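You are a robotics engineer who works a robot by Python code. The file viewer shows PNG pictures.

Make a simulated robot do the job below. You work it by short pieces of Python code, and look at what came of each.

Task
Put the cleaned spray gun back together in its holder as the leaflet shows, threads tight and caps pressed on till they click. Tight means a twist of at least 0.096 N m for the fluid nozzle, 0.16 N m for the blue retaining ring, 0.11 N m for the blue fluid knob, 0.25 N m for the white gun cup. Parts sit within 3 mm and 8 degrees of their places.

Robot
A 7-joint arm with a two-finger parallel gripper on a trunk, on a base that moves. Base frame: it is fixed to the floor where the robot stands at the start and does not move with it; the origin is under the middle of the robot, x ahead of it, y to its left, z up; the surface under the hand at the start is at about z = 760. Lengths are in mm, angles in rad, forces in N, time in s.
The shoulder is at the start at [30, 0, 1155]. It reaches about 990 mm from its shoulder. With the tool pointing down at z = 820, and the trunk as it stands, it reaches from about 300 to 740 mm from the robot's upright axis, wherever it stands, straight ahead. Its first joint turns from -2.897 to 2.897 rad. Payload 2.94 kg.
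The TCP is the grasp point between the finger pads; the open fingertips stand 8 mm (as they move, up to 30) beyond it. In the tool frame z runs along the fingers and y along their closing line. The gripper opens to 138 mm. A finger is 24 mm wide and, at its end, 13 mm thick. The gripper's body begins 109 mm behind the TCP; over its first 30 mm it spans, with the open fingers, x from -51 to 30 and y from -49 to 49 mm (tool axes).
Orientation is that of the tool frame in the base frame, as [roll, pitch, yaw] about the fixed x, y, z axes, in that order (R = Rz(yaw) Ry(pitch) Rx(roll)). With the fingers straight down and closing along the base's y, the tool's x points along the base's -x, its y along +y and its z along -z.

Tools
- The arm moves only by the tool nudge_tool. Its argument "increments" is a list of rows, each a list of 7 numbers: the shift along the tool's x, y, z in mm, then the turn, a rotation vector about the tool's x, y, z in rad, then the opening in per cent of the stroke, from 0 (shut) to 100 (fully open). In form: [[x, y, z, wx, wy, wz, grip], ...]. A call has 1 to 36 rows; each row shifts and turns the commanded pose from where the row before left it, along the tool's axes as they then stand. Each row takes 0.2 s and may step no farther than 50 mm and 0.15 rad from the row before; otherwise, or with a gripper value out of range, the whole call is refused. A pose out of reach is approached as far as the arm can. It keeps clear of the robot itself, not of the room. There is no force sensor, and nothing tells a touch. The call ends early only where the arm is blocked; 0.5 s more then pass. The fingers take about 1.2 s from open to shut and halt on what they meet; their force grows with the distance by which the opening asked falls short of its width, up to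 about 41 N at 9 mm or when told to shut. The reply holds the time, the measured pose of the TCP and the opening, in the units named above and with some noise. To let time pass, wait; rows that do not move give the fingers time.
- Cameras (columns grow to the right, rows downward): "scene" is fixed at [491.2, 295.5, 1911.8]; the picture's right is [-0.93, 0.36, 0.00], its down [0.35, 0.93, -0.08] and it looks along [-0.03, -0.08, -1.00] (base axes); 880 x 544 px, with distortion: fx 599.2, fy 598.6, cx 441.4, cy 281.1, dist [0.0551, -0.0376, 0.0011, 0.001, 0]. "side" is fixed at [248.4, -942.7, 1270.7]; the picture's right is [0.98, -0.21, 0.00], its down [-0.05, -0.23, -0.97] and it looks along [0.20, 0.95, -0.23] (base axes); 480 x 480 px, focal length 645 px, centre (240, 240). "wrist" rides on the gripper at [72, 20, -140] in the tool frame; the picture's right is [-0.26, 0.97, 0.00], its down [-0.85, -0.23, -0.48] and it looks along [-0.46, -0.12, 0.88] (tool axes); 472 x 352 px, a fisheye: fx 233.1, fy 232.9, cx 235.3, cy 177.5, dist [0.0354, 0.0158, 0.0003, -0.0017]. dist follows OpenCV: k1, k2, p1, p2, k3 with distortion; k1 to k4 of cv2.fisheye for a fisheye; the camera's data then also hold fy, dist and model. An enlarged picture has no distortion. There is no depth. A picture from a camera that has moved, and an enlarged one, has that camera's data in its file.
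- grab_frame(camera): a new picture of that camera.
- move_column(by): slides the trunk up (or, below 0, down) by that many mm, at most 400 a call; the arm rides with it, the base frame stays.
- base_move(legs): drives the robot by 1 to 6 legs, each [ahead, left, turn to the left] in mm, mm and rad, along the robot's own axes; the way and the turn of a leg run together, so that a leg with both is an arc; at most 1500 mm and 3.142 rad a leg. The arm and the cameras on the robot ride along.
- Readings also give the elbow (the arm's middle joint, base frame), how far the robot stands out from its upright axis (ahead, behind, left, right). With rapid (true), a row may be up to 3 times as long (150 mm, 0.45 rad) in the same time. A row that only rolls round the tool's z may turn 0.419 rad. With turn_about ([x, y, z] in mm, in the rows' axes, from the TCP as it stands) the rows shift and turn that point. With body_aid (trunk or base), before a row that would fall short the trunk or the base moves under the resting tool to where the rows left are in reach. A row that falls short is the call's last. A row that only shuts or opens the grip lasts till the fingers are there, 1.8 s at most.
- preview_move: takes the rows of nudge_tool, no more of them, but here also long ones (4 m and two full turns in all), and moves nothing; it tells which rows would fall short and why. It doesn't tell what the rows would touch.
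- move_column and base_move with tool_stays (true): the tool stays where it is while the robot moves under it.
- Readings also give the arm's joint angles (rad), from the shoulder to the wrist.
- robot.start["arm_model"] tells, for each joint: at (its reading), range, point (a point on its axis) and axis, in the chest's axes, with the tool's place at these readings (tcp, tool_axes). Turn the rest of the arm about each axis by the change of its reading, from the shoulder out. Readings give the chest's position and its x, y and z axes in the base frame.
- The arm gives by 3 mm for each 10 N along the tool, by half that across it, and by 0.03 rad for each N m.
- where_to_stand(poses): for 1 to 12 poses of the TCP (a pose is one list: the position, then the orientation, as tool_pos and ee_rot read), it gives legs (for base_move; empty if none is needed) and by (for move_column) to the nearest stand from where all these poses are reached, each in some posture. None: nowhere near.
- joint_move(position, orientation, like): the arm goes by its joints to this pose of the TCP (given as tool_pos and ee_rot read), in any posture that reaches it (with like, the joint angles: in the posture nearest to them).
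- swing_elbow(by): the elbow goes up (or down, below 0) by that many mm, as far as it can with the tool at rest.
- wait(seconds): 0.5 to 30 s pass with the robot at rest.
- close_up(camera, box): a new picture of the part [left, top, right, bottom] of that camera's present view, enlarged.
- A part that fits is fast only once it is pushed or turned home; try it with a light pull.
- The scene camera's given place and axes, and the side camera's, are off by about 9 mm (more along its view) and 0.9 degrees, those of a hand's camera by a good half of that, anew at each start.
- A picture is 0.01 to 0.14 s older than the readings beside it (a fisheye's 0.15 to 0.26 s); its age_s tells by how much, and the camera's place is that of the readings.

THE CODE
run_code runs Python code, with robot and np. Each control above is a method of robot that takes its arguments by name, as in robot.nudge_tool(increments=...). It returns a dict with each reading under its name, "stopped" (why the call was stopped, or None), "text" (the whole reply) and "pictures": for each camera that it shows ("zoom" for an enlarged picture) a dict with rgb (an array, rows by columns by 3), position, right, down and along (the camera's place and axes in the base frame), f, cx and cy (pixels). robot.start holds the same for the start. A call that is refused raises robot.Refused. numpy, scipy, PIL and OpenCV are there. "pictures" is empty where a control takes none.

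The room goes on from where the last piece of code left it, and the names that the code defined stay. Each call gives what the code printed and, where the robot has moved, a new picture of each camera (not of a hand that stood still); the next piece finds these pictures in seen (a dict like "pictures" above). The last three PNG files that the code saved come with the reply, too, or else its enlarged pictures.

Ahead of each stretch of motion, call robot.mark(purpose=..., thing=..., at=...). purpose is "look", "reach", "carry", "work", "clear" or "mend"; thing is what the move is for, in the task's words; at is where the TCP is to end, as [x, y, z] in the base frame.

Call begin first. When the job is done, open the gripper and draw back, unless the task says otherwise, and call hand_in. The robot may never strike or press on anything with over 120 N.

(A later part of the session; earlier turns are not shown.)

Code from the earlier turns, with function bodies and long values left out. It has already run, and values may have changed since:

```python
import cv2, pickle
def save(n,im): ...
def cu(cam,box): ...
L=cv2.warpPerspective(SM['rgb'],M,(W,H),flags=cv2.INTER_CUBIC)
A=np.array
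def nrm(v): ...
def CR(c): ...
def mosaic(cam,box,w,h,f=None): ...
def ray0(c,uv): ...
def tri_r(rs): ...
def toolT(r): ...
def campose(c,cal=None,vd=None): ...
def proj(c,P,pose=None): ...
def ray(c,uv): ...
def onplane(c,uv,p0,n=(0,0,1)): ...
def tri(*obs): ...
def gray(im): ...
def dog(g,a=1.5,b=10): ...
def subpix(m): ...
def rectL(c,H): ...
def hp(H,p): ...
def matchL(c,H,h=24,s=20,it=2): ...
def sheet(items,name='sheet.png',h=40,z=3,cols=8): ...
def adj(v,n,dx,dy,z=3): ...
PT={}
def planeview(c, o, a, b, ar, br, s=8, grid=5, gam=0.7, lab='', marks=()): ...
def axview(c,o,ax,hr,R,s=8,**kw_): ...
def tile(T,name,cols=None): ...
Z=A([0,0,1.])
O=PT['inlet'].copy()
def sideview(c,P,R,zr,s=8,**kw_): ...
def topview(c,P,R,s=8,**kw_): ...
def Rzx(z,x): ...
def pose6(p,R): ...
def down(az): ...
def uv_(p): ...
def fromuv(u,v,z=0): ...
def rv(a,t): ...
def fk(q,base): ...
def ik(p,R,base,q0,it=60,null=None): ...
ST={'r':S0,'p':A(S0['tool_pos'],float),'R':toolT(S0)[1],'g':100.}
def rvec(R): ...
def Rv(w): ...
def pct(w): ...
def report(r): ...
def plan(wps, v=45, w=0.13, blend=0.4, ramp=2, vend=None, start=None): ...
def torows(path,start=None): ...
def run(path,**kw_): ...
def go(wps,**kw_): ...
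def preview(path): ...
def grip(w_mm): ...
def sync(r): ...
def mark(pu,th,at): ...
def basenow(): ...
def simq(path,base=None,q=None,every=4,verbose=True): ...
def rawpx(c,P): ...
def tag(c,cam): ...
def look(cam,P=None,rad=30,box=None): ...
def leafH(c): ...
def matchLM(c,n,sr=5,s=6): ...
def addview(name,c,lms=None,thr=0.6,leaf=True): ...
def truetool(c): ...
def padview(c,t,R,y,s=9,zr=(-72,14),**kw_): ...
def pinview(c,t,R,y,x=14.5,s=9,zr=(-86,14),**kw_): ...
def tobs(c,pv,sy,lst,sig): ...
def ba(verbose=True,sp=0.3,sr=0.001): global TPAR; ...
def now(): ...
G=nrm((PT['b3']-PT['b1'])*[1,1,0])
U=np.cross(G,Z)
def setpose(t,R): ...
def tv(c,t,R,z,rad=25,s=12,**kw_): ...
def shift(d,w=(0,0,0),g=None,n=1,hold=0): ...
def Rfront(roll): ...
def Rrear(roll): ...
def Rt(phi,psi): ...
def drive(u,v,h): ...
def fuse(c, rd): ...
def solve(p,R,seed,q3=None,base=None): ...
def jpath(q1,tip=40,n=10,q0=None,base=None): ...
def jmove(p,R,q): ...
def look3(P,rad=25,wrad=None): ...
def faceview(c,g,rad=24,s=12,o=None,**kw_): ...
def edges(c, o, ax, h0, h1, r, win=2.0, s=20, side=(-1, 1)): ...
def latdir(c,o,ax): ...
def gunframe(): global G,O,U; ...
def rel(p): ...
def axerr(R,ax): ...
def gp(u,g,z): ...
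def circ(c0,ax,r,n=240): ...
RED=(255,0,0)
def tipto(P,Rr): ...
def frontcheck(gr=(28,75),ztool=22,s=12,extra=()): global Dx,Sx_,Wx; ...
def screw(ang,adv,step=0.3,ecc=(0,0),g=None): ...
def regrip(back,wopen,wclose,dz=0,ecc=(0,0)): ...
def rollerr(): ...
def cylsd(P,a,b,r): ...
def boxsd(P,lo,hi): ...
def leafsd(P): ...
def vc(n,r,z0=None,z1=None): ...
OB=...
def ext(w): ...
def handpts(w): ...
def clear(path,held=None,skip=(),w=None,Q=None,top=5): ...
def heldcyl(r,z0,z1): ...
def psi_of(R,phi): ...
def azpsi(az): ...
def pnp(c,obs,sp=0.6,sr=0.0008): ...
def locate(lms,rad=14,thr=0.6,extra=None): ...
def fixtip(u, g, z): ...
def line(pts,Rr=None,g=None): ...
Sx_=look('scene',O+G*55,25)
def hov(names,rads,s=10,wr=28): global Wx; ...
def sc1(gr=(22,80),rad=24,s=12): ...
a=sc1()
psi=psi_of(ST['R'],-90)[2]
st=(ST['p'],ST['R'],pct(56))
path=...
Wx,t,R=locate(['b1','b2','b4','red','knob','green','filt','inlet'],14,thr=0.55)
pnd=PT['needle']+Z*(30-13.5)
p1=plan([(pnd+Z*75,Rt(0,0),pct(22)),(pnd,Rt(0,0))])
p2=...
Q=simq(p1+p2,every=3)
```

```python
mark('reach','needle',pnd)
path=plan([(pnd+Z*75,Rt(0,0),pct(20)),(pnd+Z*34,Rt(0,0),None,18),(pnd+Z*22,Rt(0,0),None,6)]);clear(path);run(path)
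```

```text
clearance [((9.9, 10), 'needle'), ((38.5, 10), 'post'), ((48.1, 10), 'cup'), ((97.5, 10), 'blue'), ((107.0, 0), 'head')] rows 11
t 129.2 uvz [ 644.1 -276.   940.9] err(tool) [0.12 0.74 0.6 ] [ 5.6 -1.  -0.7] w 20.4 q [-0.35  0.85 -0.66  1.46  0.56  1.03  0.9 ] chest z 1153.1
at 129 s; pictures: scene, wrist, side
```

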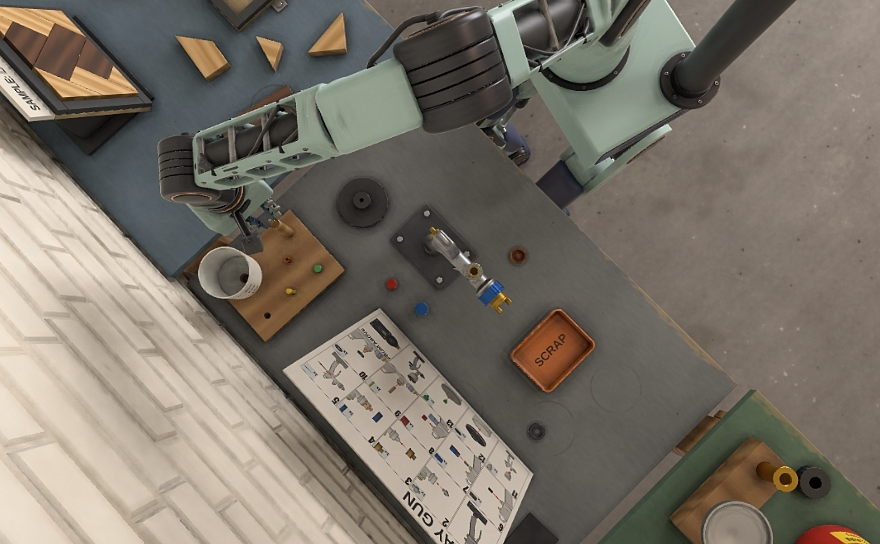

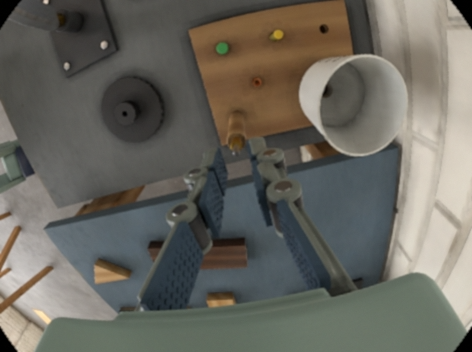

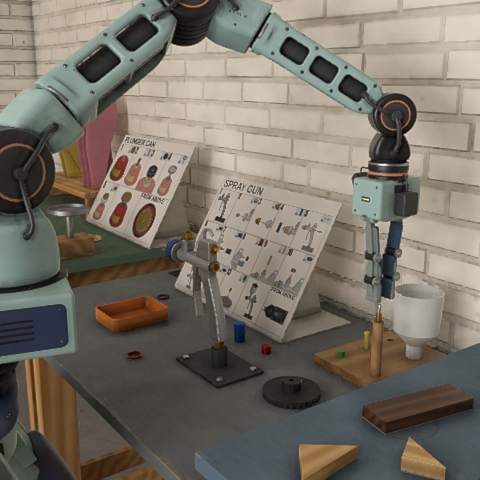

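```python
Wx,t,R=locate(['green','filt'],14,thr=0.5,extra=[PT['needle'],PT['spring']])
Dx=look('side',PT['needle']+Z*5,35)
zt=(PT['needle']-t)@R[:,2];print(zt)
tile([tv(Wx,t,R,zt,20,s=12),topview(Wx,PT['needle'],14,s=12),topview(Wx,PT['spring'],14,s=12),sideview(Dx,PT['needle'],28,(-30,35),s=9)],'t.png')
```

```text
['green', 'filt']
vd [-0.02  1.75  0.31  0.31  0.03 -0.03] res [1. 1.]
true-cmd [1.12 0.7  0.32] [ 4.1 -1.4 -1.9]
38.18865001106699
at 129 s; pictures: t.png
```

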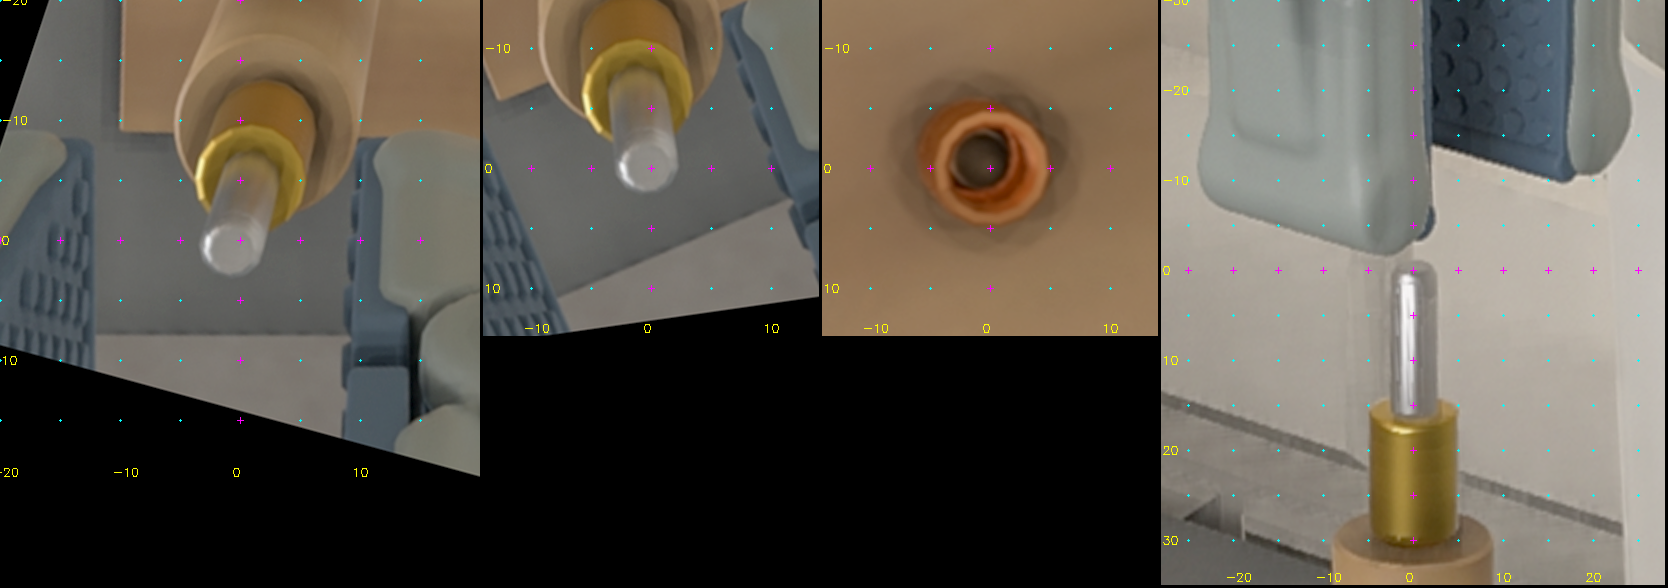

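```python
setpose(t,R)
pnd=t+R@A([-0.4,-0.8,38.2])+Z*16.0
go([(pnd,Rt(0,0),pct(13))],v=7)
grip(0)
Wa=fuse(look('wrist',PT['needle'],22),toolT(ST['r']));Da=look('side',PT['needle'],30)
t,R=Wa['tool']
tile([tv(Wa,t,R,16,20,s=12),sideview(Da,PT['needle'],28,(-20,35),s=9)],'t.png')
```

```text
t 130.8 uvz [ 643.7 -274.2  918.9] err(tool) [1.23 0.67 0.09] [-1.6  5.  -2.7] w 13.1 q [-0.35  0.88 -0.66  1.48  0.61  0.99  0.86] chest z 1153.0 
t 131.5 uvz [ 643.8 -274.1  918.8] err(tool) [1.32 0.71 0.19] [-1.6  5.  -2.7] w 5.1 q [-0.35  0.88 -0.66  1.48  0.61  0.99  0.86] chest z 1152.9
at 132 s; pictures: scene, wrist, side, t.png
```

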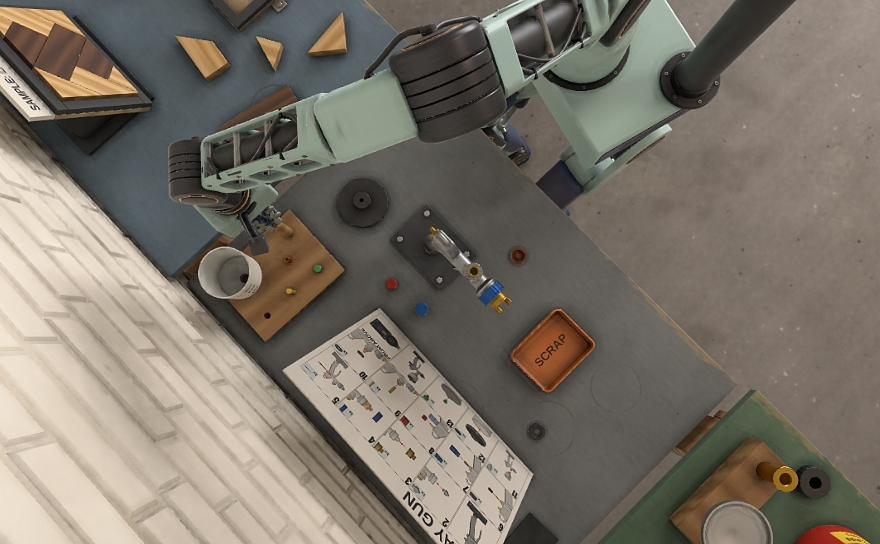

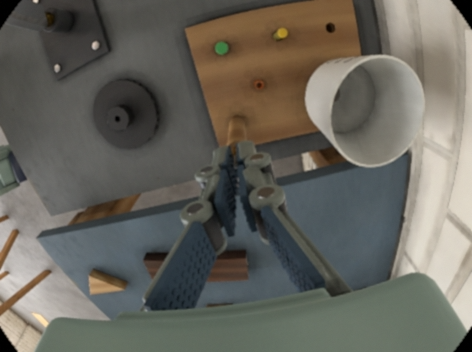

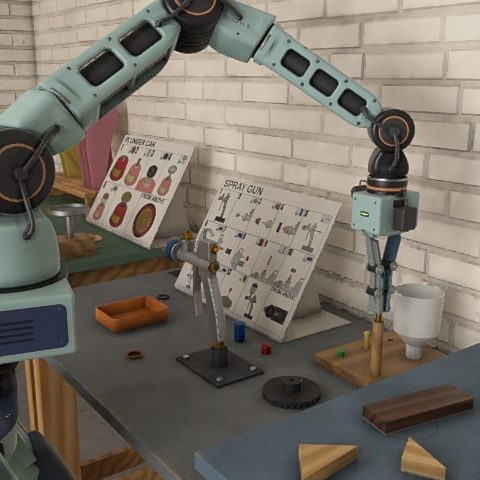

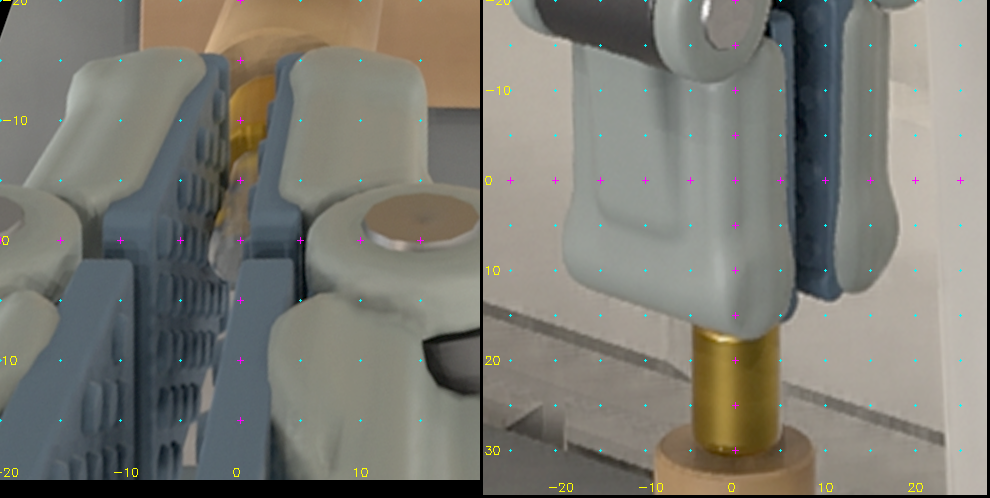

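```python
mark('carry','needle',gp(0,-128,0))
go([(ST['p']+Z*118,None)],v=20)
```

```text
t 133.5 uvz [ 642.9 -275.4 1035.9] err(tool) [ 0.06 -0.16  1.09] [-1.6  5.  -2.7] w 5.1 q [-0.38  0.73 -0.72  1.38  0.5   1.21  0.94] chest z 1152.9
at 134 s; pictures: scene, wrist, side
```

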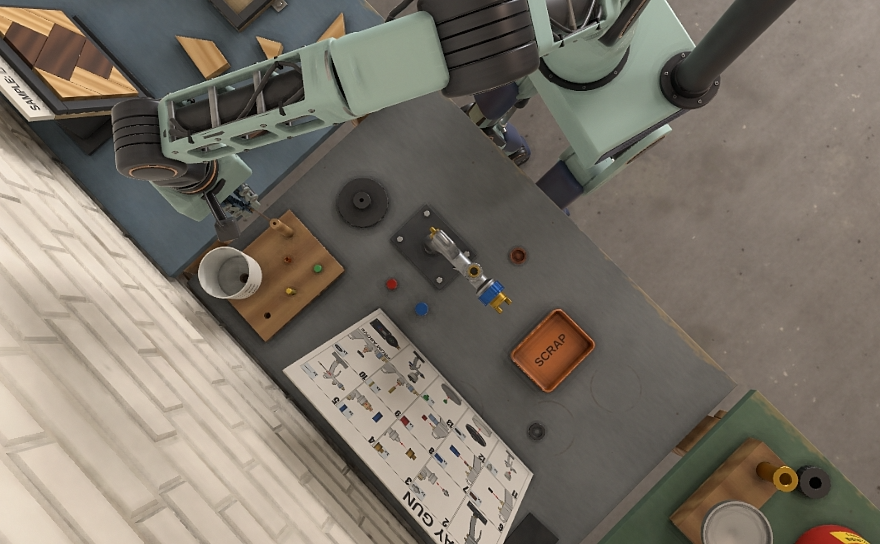

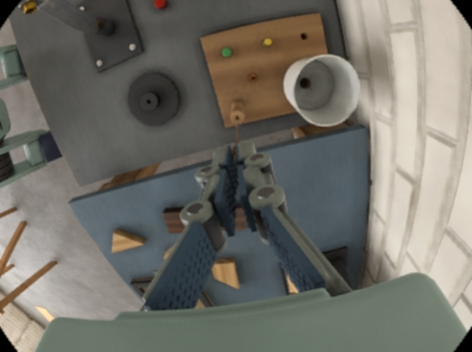

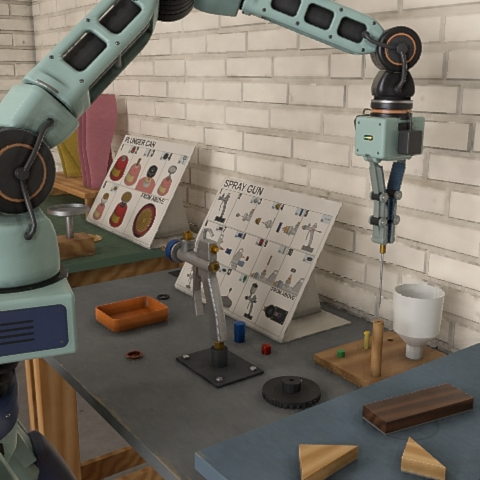

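```python
Wx,t,R=locate(['green','filt','red','knob','b2'],14,thr=0.5,extra=[ST['p']+ST['R'][:,2]*z for z in(20,140)])
Dx=look('side',A([t+R[:,2]*20,t+R[:,2]*150]),20)
tile([axview(Dx,t,R[:,2],(10,160),14,s=10,lab='side %s'%(R.T@latdir(Dx,t,R[:,2])).round(2)),axview(Wx,t,R[:,2],(10,160),14,s=10,lab='wrist %s'%(R.T@latdir(Wx,t,R[:,2])).round(2))],'t.png',1)
```

```text
['green', 'filt', 'b2']
vd [-0.06  0.07 -0.06  0.   -0.02  0.31] res [1.3 0.4 0.7]
true-cmd [-0.02 -0.63  0.83] [-1.9  5.4 -2.6]
at 134 s; pictures: t.png
```

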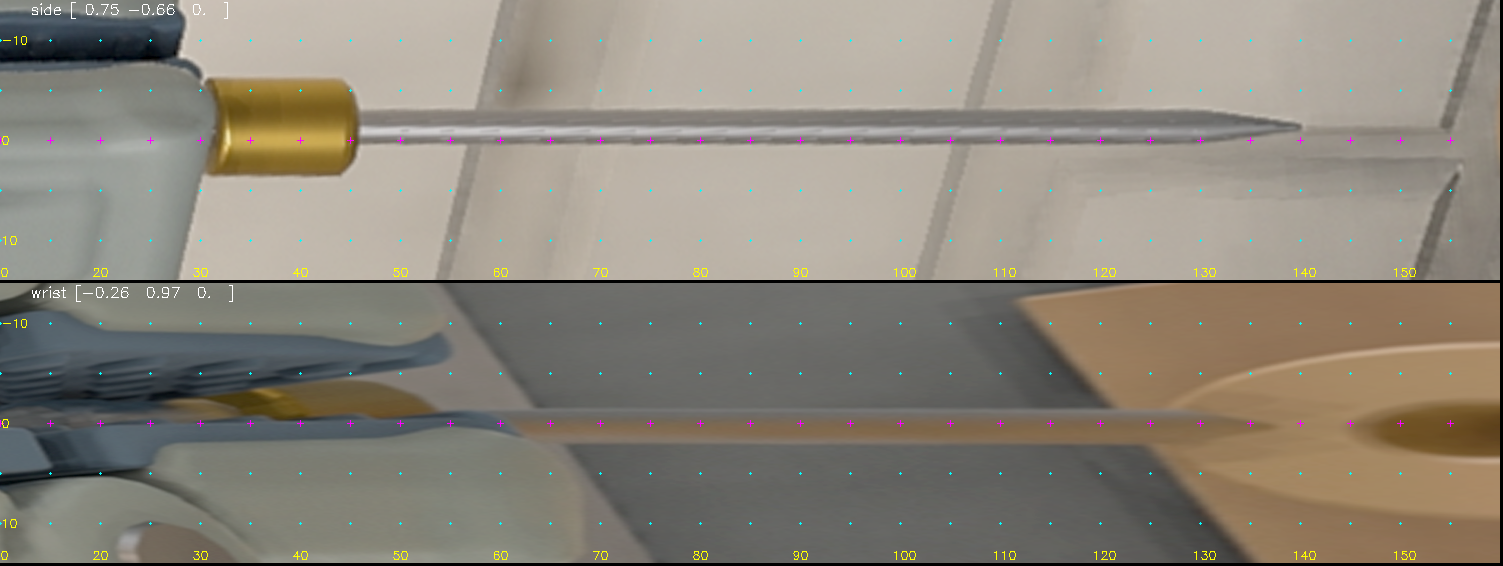

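```python
setpose(t,R);TIP=A([-1.5,0,140.]);del OB['needle'];held=np.vstack([heldcyl(2,45,140),heldcyl(5,31,45)])
RR=Rt(90,0);RB=-91.7
path=plan([(fromuv(585,-272,1035),Rt(28,0)),(fromuv(490,-250,975),Rt(74,0)),(tipto(gp(0,RB-20,0),RR),RR,None,20),(tipto(gp(0,RB-6,0),RR),RR,None,5)],w=0.145)
Q=simq(path);clear(path[1:],held=held,w=5,Q=Q[1:],top=7)
if 'every row' in preview(path)['text']: run(path)
```

```text
0 [ 637.  -275.1 1036. ] [-0.35  0.72 -0.71  1.39  0.52  1.23  0.91] elbow [ 356.8  -99.7 1405.3] 
4 [ 577.4 -269.8 1028.6] [-0.02  0.74 -0.54  1.44  0.76  1.51  0.63] elbow [ 351.9 -181.4 1399.1] 
8 [ 512.5 -255.2  989.2] [ 0.26  0.96 -0.38  1.47  0.91  1.81  0.37] elbow [ 364.9 -268.8 1334.7] 
12 [ 465.6 -221.3  949.7] [ 0.4   1.21 -0.25  1.49  0.94  2.    0.21] elbow [ 373.1 -320.  1249.5] 
16 [ 462.7 -205.2  946.7] [ 0.38  1.21 -0.23  1.53  0.95  1.99  0.19] elbow [ 376.3 -316.8 1247.4] 
clearance [((5.7, 15), 'barrel'), ((10.7, 15), 'head'), ((14.3, 15), 'handle'), ((25.5, 14), 'stud'), ((29.1, 0), 'post'), ((37.8, 15), 'hook'), ((51.6, 15), 'trigger')] rows 16
17 rows; every row is in reach
t 137.3 uvz [ 463.1 -204.8  947.8] err(tool) [1.12 0.38 0.43] [-5.9 -6.7 -0.8] w 5.1 q [0.6  1.19 0.05 1.54 0.79 1.83 0.33] chest z 1152.7
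at 137 s; pictures: scene, wrist, side
```

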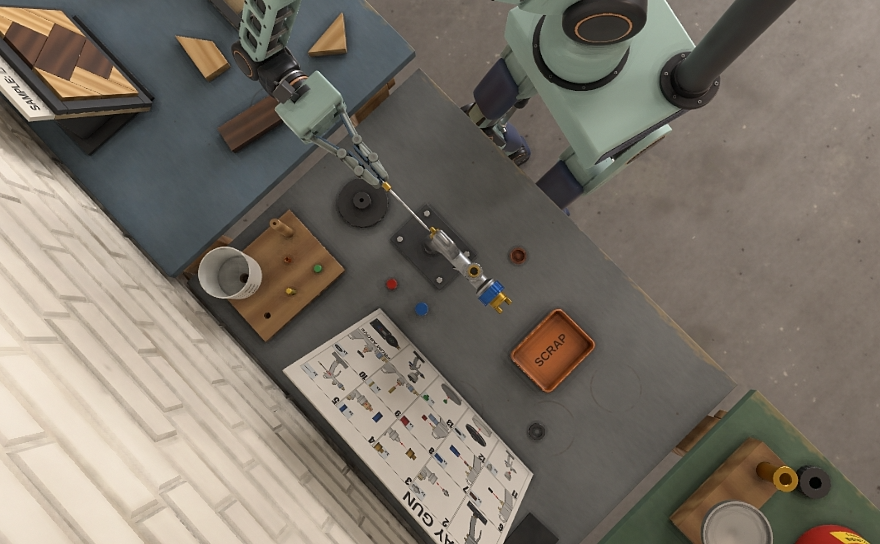

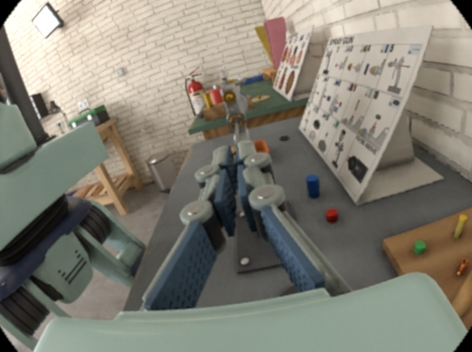

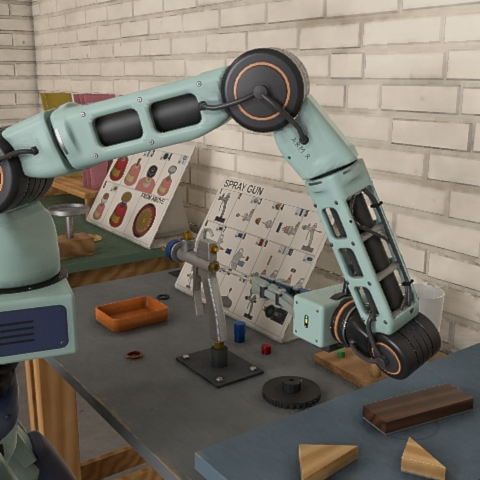

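```python
def rearcheck(gr=(-200,-80),rad=14,s=12,zo=0,wr=(-130,-80),gface=None,rs=(8,5.5),side=None):
    global Sx_,Dx,Wx
    o=O+Z*zo;Ps=A([o+G*gr[0],o+G*gr[1]])
    Sx_=look('scene',Ps,rad+4);Dx=look('side',Ps,rad+4);Wx=fuse(look('wrist',A([o+G*wr[0],o+G*wr[1]]),rad+6),toolT(ST['r']));t,R=Wx['tool']
    gface=RB if gface is None else gface
    fv=planeview(Wx,o+G*gface,U,-Z,(-rad,rad),(-rad,rad),s,marks=[(circ(o+G*gface,G,x),RED) for x in rs],lab='wrist U,-Z')
    T=[axview(Sx_,o,G,gr,rad,s=s,lab='scene'),fv,axview(Dx,o,G,gr if side is None else side,rad,s=s,lab='side')]
    tile(T,'t.png',2 if (gr[1]-gr[0])*s>700 else 3)
    print('tip by readings',rel(t+R@TIP),'cmd',rel(ST['p']+ST['R']@TIP),axerr(R,G),'lat',[(round(float(latdir(c,o+G*gr[1],G)@U),2),round(float(latdir(c,o+G*gr[1],G)[2]),2)) for c in(Sx_,Dx)]);return t,R
rearcheck((-210,-80));
```

```text
tip by readings [  0.84 -97.13   0.81] cmd [  0.  -97.7   0. ] [ 6.7 -5.8] lat [(0.99, -0.1), (0.48, 0.88)]
at 137 s; pictures: t.png
```

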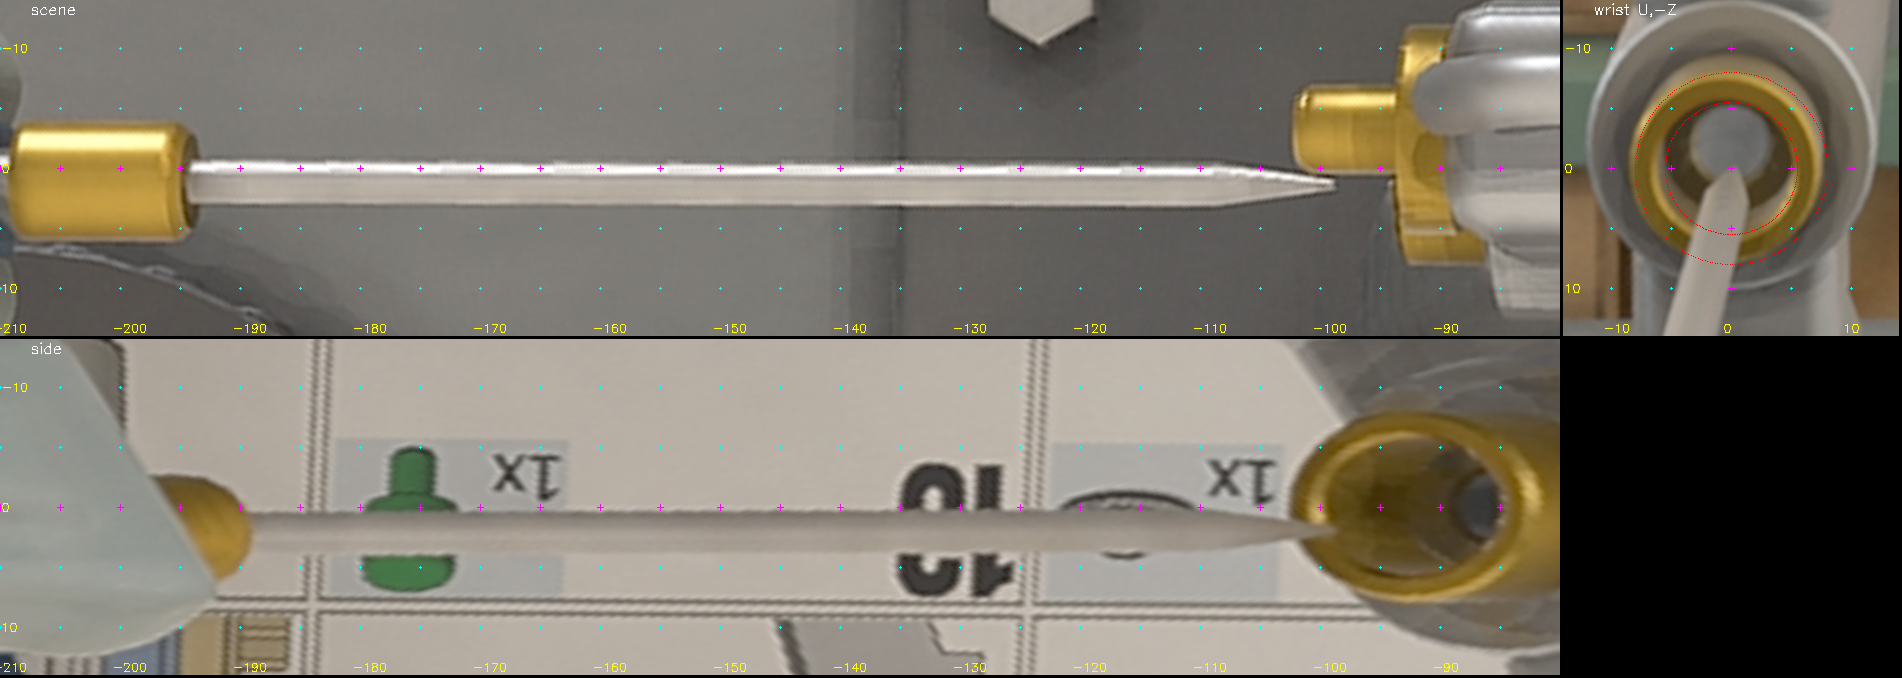

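```python
fixtip(1.35,-98.8,1.6)
line([(0.6,-96.5,0.7),(0.1,-93,0.1),(0,-89,0),(0,-84,0),(0,-77,0),(0,-68,0),(0,-57,0),(0,-45,0),(0,-33,0),(0,-22,0),(0,-13,0),(0,-7,0),(0,-3,0),(0,-0.5,0)])
rearcheck((-125,-78),wr=(-115,-85));
```

```text
t 140.4 uvz [ 462.9 -107.1  944.4] err(tool) [-2.28  0.2   0.93] [-8.9 -5.7 -0.9] w 5.1 q [0.51 1.12 0.12 1.79 0.88 1.63 0.24] chest z 1152.7 
tip by readings [ 0.4   0.72 -3.25] cmd [-0.  -0.5  0. ] [ 8.4 -5.6] lat [(0.99, -0.1), (0.48, 0.88)]
at 140 s; pictures: scene, wrist, side, t.png
```

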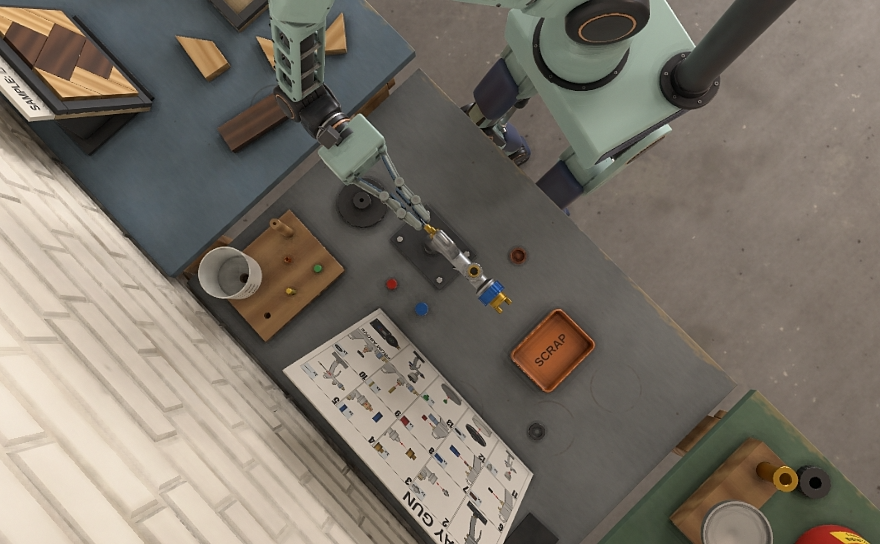

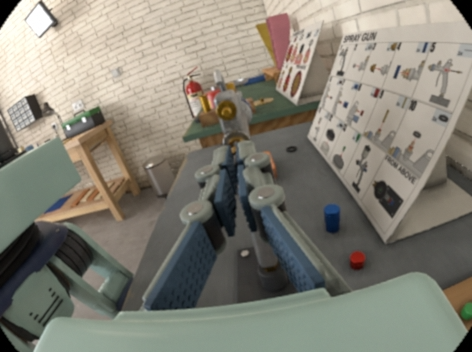

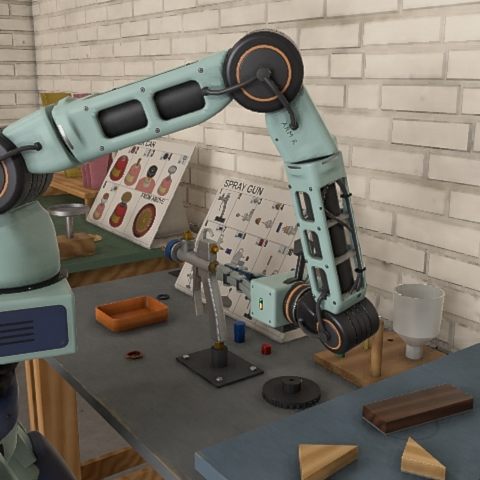

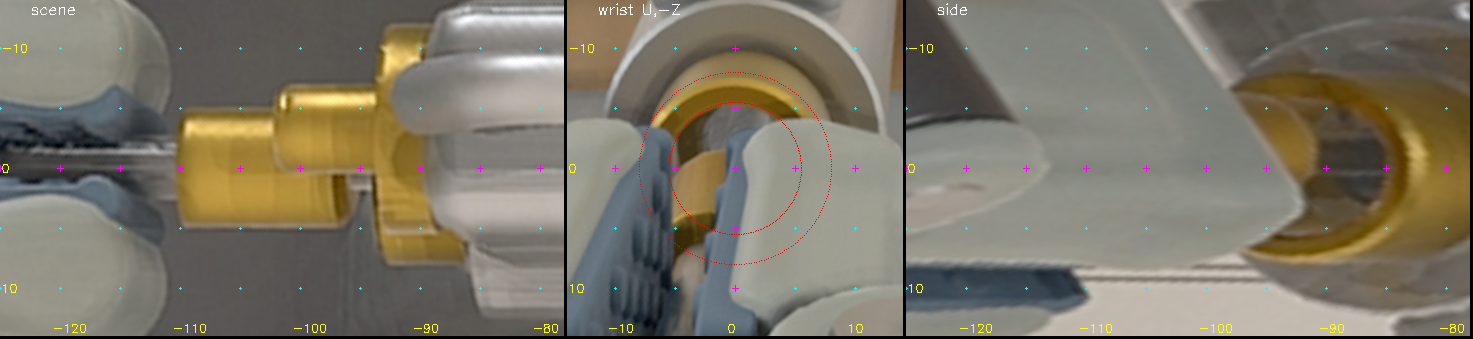

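```python
fixtip(-0.15,-0.8,-1.5)
line([(-0.05,0.2,-0.6),(0,1.7,0),(0,4,0),(0,6.5,0),(0,9,0),(0,11,0),(0,12.3,0)])
rearcheck((-125,-78),wr=(-115,-85));
```

```text
t 141.9 uvz [463.9 -97.1 945.9] err(tool) [-0.78  1.23 -1.87] [-4.7 -6.8  0.1] w 5.1 q [0.49 1.11 0.13 1.82 0.89 1.61 0.24] chest z 1152.4 
tip by readings [ 0.89 10.73 -1.94] cmd [-0.  12.3  0. ] [ 5.7 -8.1] lat [(0.99, -0.1), (0.48, 0.88)]
at 142 s; pictures: scene, wrist, side, t.png
```

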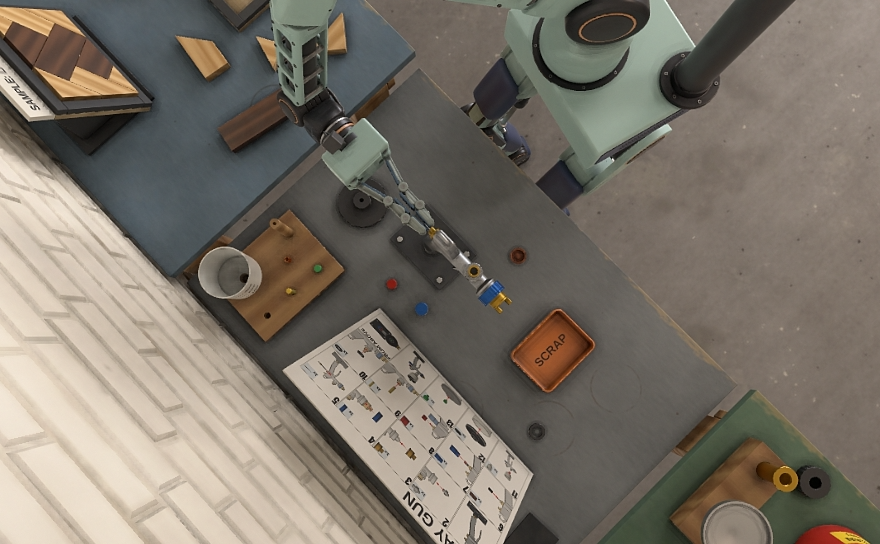

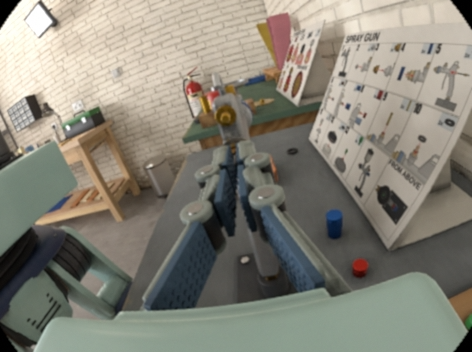

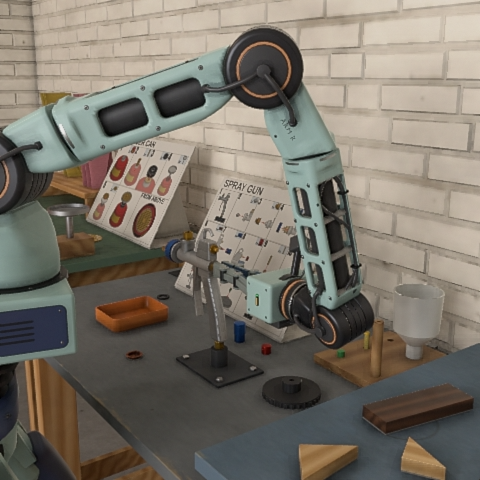

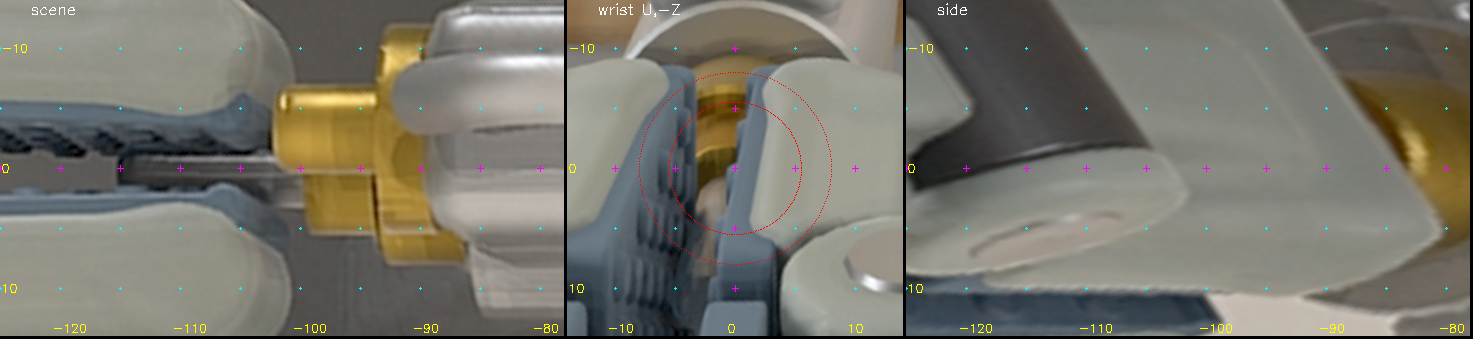

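```python
def rs1(gr=(-125,-78),rad=14,s=14,zo=0):
    o=O+Z*zo;c=look('scene',A([o+G*gr[0],o+G*gr[1]]),rad+4);return axview(c,o,G,gr,rad,s=s,lab='cmd %.1f'%rel(ST['p']+ST['R']@TIP)[1])
mark('work','needle',tipto(gp(0,12,0),RR))
line([(0,13.7,0),(0,15,0)])
Lc=cv2.resize(L[880:1020,80:400],None,fx=3,fy=3,interpolation=cv2.INTER_CUBIC);Lc2=cv2.resize(L[880:1020,560:880],None,fx=3,fy=3,interpolation=cv2.INTER_CUBIC)
tile([Lc,Lc2,rs1()],'t.png',2)
```

```text
t 142.4 uvz [463.9 -97.1 945.7] err(tool) [-0.98  1.23 -4.57] [-4.9 -7.8 -0.4] w 5.1 q [0.49 1.11 0.13 1.81 0.89 1.61 0.24] chest z 1151.8
at 142 s; pictures: scene, wrist, side, t.png
```

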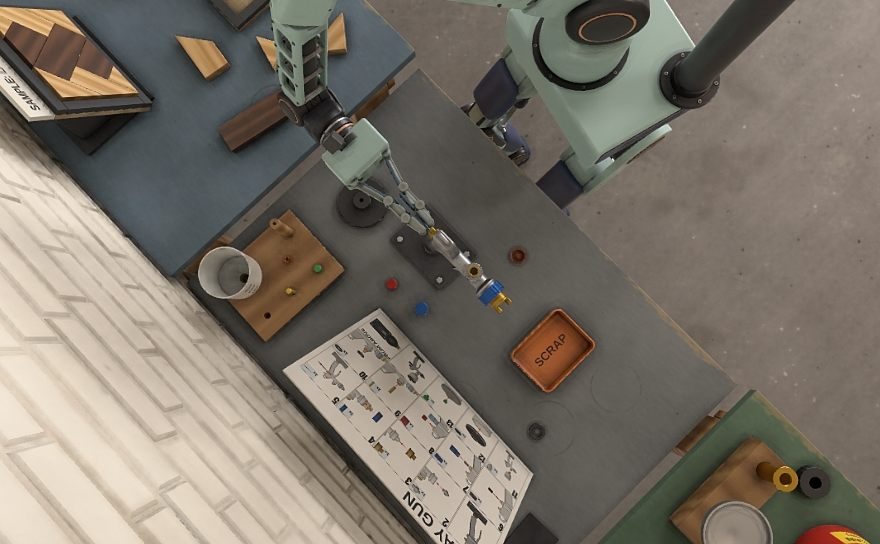

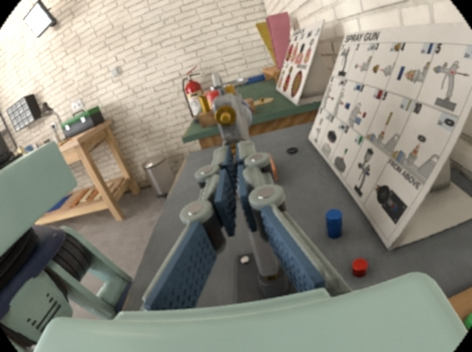

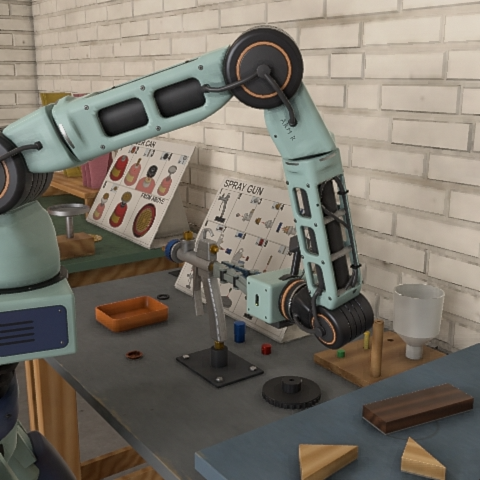

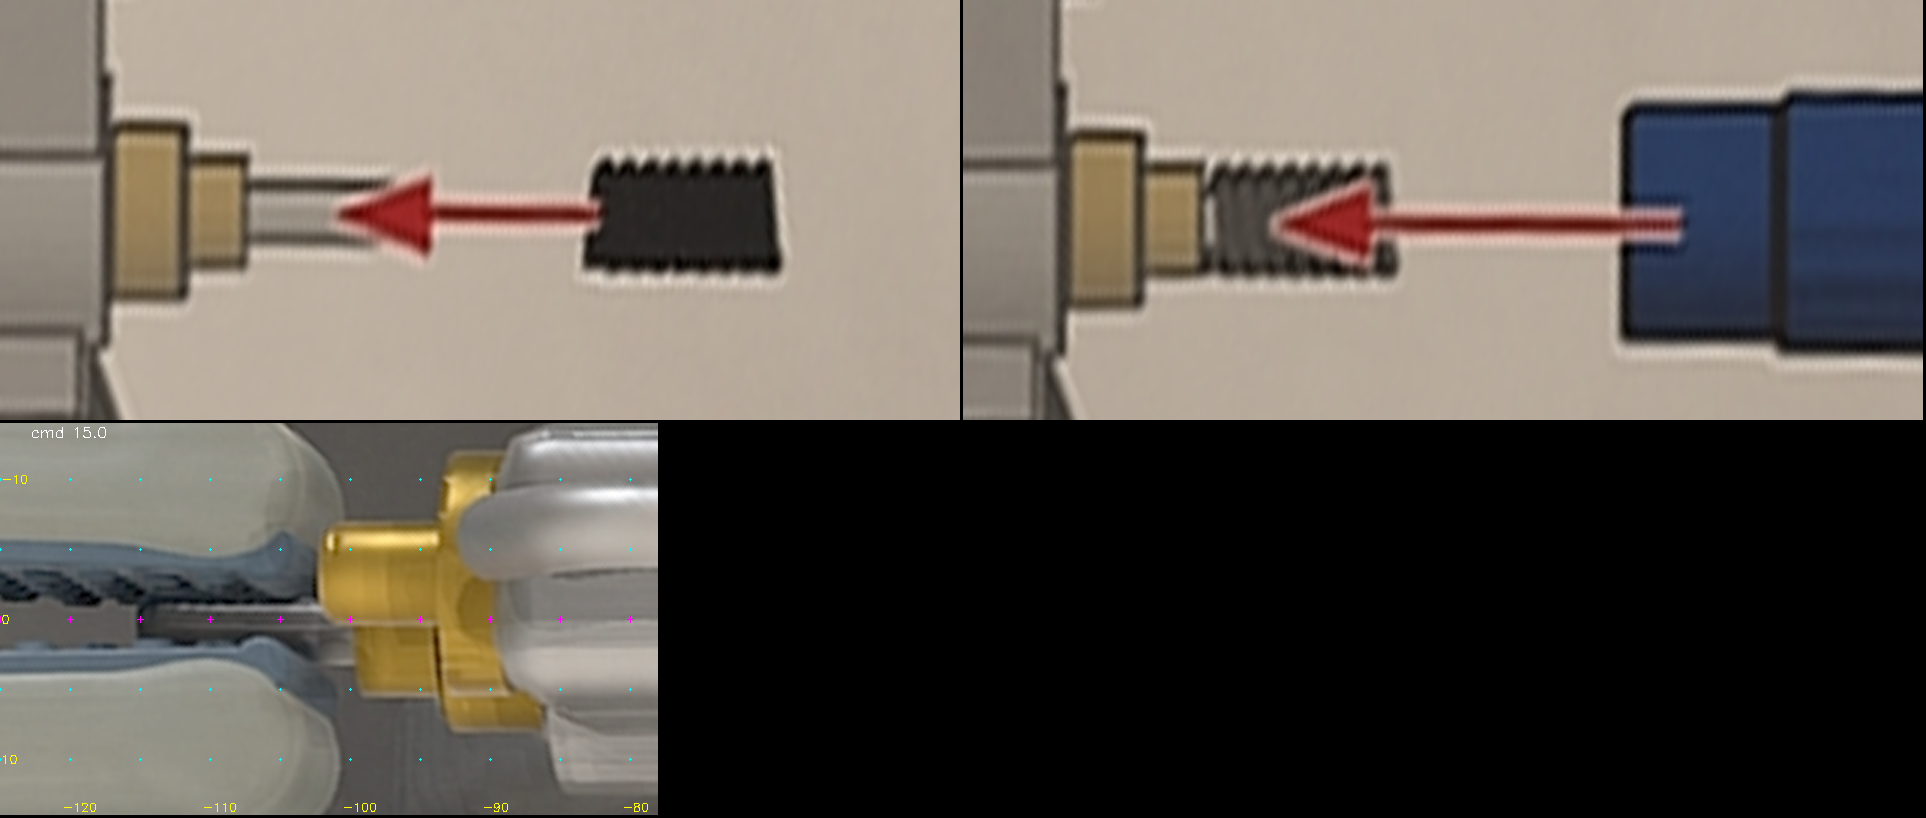

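```python
RB=-93.0
line([(0,12,0),(0,9.5,0),(0,7.8,0),(0,6.8,0)])
tile([rs1()],'t.png')
```

```text
t 143.6 uvz [462.3 -99.6 947.2] err(tool) [ 0.52 -0.37  1.16] [-2.7 -8.8  0.1] w 5.1 q [0.5  1.11 0.12 1.81 0.89 1.62 0.24] chest z 1151.0
at 144 s; pictures: scene, wrist, side, t.png
```

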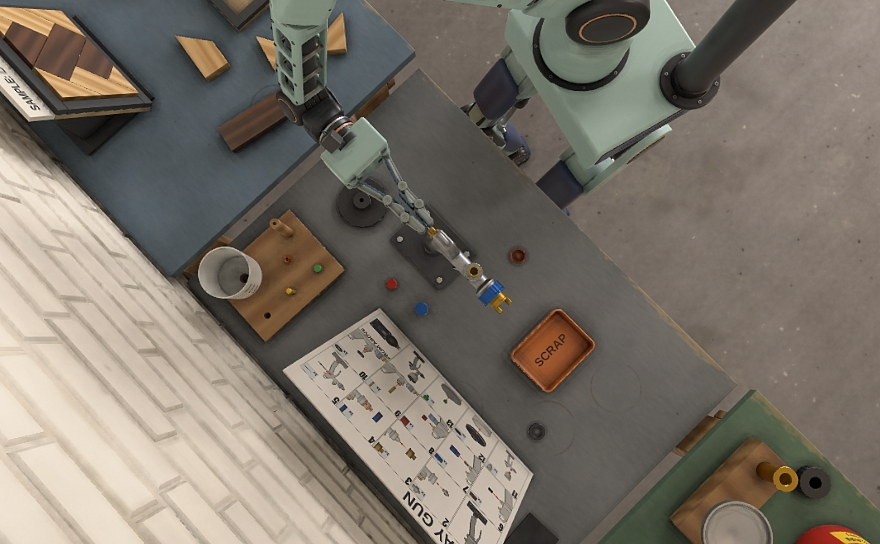

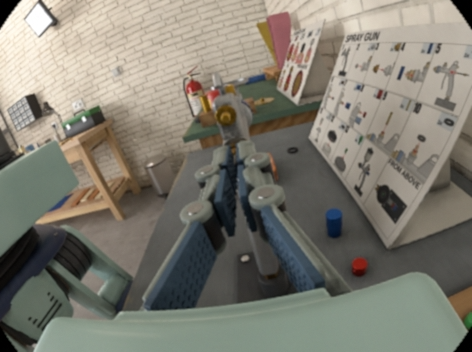

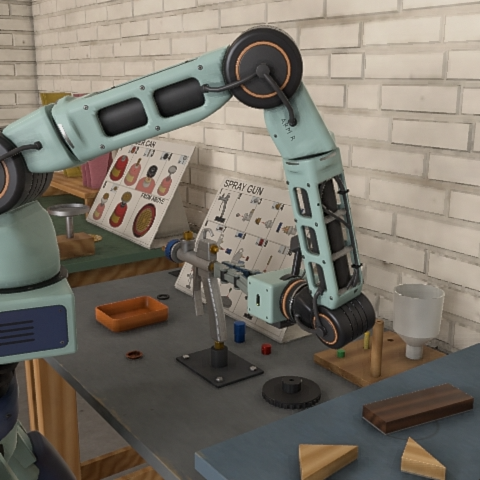

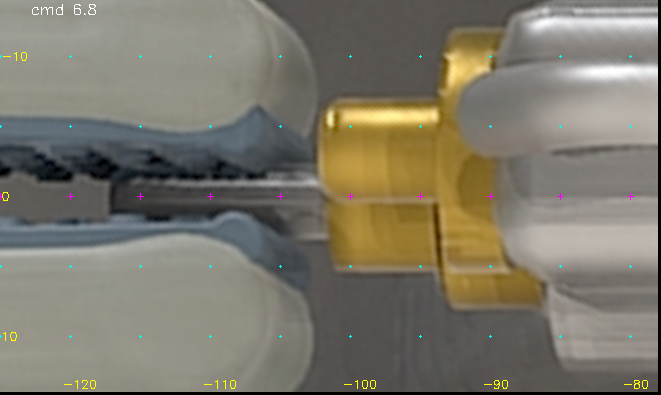

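```python
line([(-0.4,8.5,0.2),(-0.5,11,0.3),(-0.5,13.5,0.3),(-0.5,16,0.3),(-0.5,18,0.3)])
tile([rs1()],'t.png')
```

```text
t 144.7 uvz [462.8 -97.2 947.2] err(tool) [ 0.22  0.57 -7.73] [ -6.9 -10.8  -0.8] w 5.1 q [0.49 1.11 0.13 1.82 0.89 1.61 0.24] chest z 1152.9
at 145 s; pictures: scene, wrist, side, t.png
```

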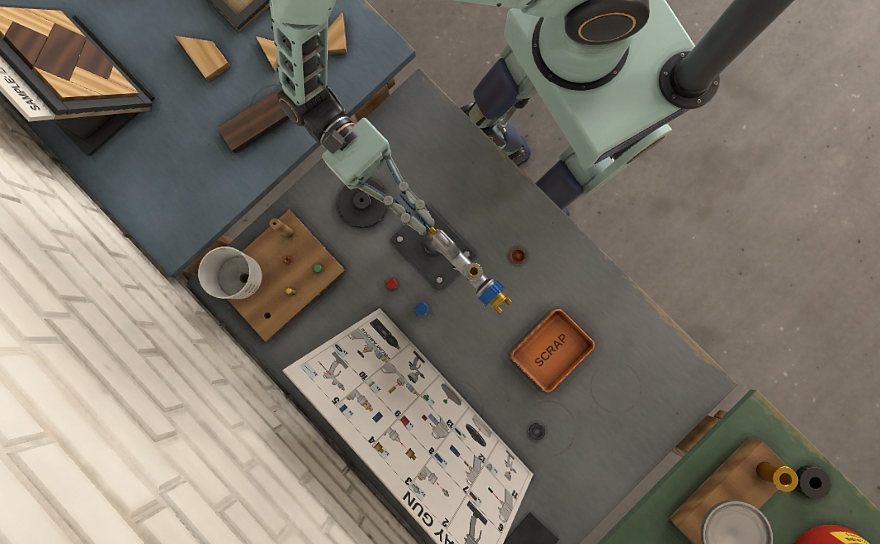

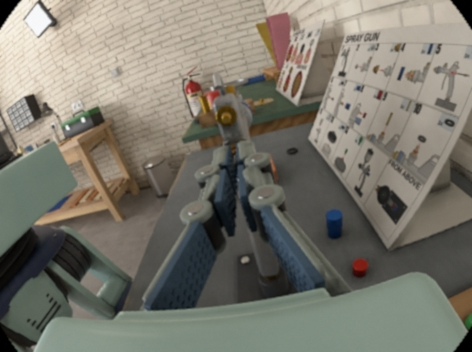

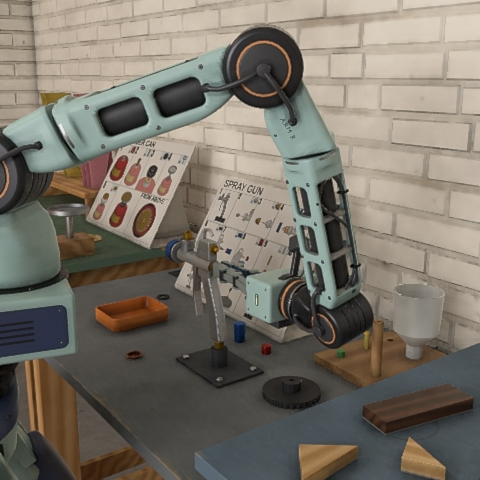

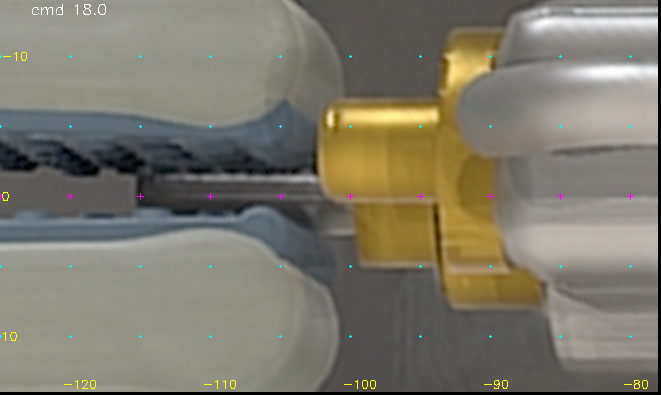

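```python
OB['needle']=lambda P:cylsd(P,gp(0,-115.5,0),gp(0,-92,0),4.8)
ps=PT['spring']+Z*(29.8-12)
for psi in np.arange(-1.8,1.9,0.3):
    print('%.1f'%psi,end=' ');clear(plan([(ps,Rt(0,psi))],start=(ps+Z*120,Rt(0,psi),pct(19)),v=10),skip=('spring','board','table'),top=3)
```

```text
-1.8 clearance [((16.0, 11), 'cup'), ((21.6, 13), 'post'), ((24.3, 13), 'green')] rows 14
-1.5 clearance [((13.3, 13), 'post'), ((21.1, 13), 'cup'), ((23.6, 13), 'green')] rows 14
-1.2 clearance [((10.2, 13), 'post'), ((21.1, 13), 'cup'), ((23.3, 13), 'filt')] rows 14
-0.9 clearance [((12.9, 13), 'post'), ((21.1, 13), 'cup'), ((25.2, 13), 'filt')] rows 14
-0.6 clearance [((11.2, 13), 'post'), ((13.5, 13), 'cup'), ((22.8, 13), 'filt')] rows 14
-0.3 clearance [((7.2, 13), 'cup'), ((11.2, 13), 'post'), ((24.8, 13), 'filt')] rows 14
0.0 clearance [((5.5, 13), 'cup'), ((18.0, 13), 'post'), ((30.6, 13), 'green')] rows 14
0.3 clearance [((7.9, 13), 'cup'), ((25.0, 12), 'green'), ((26.5, 13), 'post')] rows 14
0.6 clearance [((5.7, 13), 'cup'), ((23.3, 12), 'green'), ((30.9, 13), 'post')] rows 14
0.9 clearance [((6.5, 11), 'cup'), ((26.2, 13), 'green'), ((30.5, 13), 'post')] rows 14
1.2 clearance [((12.1, 11), 'cup'), ((25.5, 13), 'post'), ((26.1, 12), 'green')] rows 14
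1.5 clearance [((16.8, 6), 'post'), ((20.9, 11), 'cup'), ((23.3, 12), 'green')] rows 14
1.8 clearance [((10.7, 6), 'post'), ((22.7, 13), 'filt'), ((22.8, 13), 'cup')] rows 14
at 145 s; pictures: none, as the robot has not moved
```

```python
PSS=-1.65
mark('clear','needle',gp(0,-170,0))
line([(-0.5,14,0.3),(-0.5,10.6,0.3)]);grip(19)
path=plan([(gp(0,-172,3),Rt(90,-0.1),None,18),(fromuv(560,-210,975),Rt(48,-0.75)),(ps+Z*135-U*8,Rt(4,PSS+0.1)),(ps+Z*34,Rt(0,PSS),None,25),(ps+Z*22,Rt(0,PSS),None,6)],w=0.145)
Q=simq(path);clear(path[3:],Q=Q[3:],top=7)
if 'every row' in preview(path)['text']: mark('reach','spring',ps);run(path)
```

```text
t 145.4 uvz [462.7 -97.2 947. ] err(tool) [ 0.02  0.48 -0.29] [-6.9 -6.7 -0.9] w 5.1 q [0.5  1.11 0.13 1.82 0.89 1.61 0.24] chest z 1151.4 
t 146.0 uvz [460.7 -94.2 947.9] err(tool) [ 0.92 -1.49  2.74] [-7.9 -5.7 -0.8] w 18.9 q [0.5  1.11 0.13 1.82 0.89 1.61 0.24] chest z 1151.5 
0 [ 462.3 -102.8  947.1] [0.5  1.12 0.13 1.79 0.88 1.63 0.24] elbow [ 350.7 -332.1 1277.9] 
4 [ 485.6 -156.1  954.5] [0.52 1.05 0.12 1.65 0.78 1.64 0.14] elbow [ 339.8 -330.2 1300.4] 
8 [ 542.9 -196.1  968.7] [ 0.43  0.87  0.11  1.54  0.65  1.45 -0.  ] elbow [ 332.2 -287.7 1359. ] 
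12 [ 600.6 -219.7  964.6] [ 0.27  0.8   0.08  1.42  0.42  1.28 -0.13] elbow [ 345.9 -241.9 1377.4] 
16 [ 657.3 -233.1  947.8] [ 0.07  0.8   0.03  1.35  0.14  1.08 -0.25] elbow [ 366.5 -191.2 1378.7] 
20 [ 676.9 -236.4  869.5] [-0.01  0.92  0.    1.36  0.02  0.87 -0.3 ] elbow [ 396.8 -175.9 1343.5] 
24 [ 678.8 -236.4  833.7] [-0.02  0.98 -0.    1.35  0.    0.81 -0.3 ] elbow [ 409.2 -175.3 1322.9] 
clearance [((11.0, 21), 'spring'), ((14.6, 17), 'post'), ((20.7, 21), 'cup'), ((28.7, 21), 'board'), ((29.3, 21), 'green'), ((29.4, 21), 'filt'), ((32.8, 0), 'needle')] rows 22
25 rows; every row is in reach
t 151.3 uvz [ 677.4 -235.6  834.8] err(tool) [ 1.37  0.9  -1.14] [0.6 0.  8.1] w 18.9 q [-0.02  0.98  0.    1.36 -0.    0.81 -0.29] chest z 1151.4
at 151 s; pictures: scene, wrist, side
```

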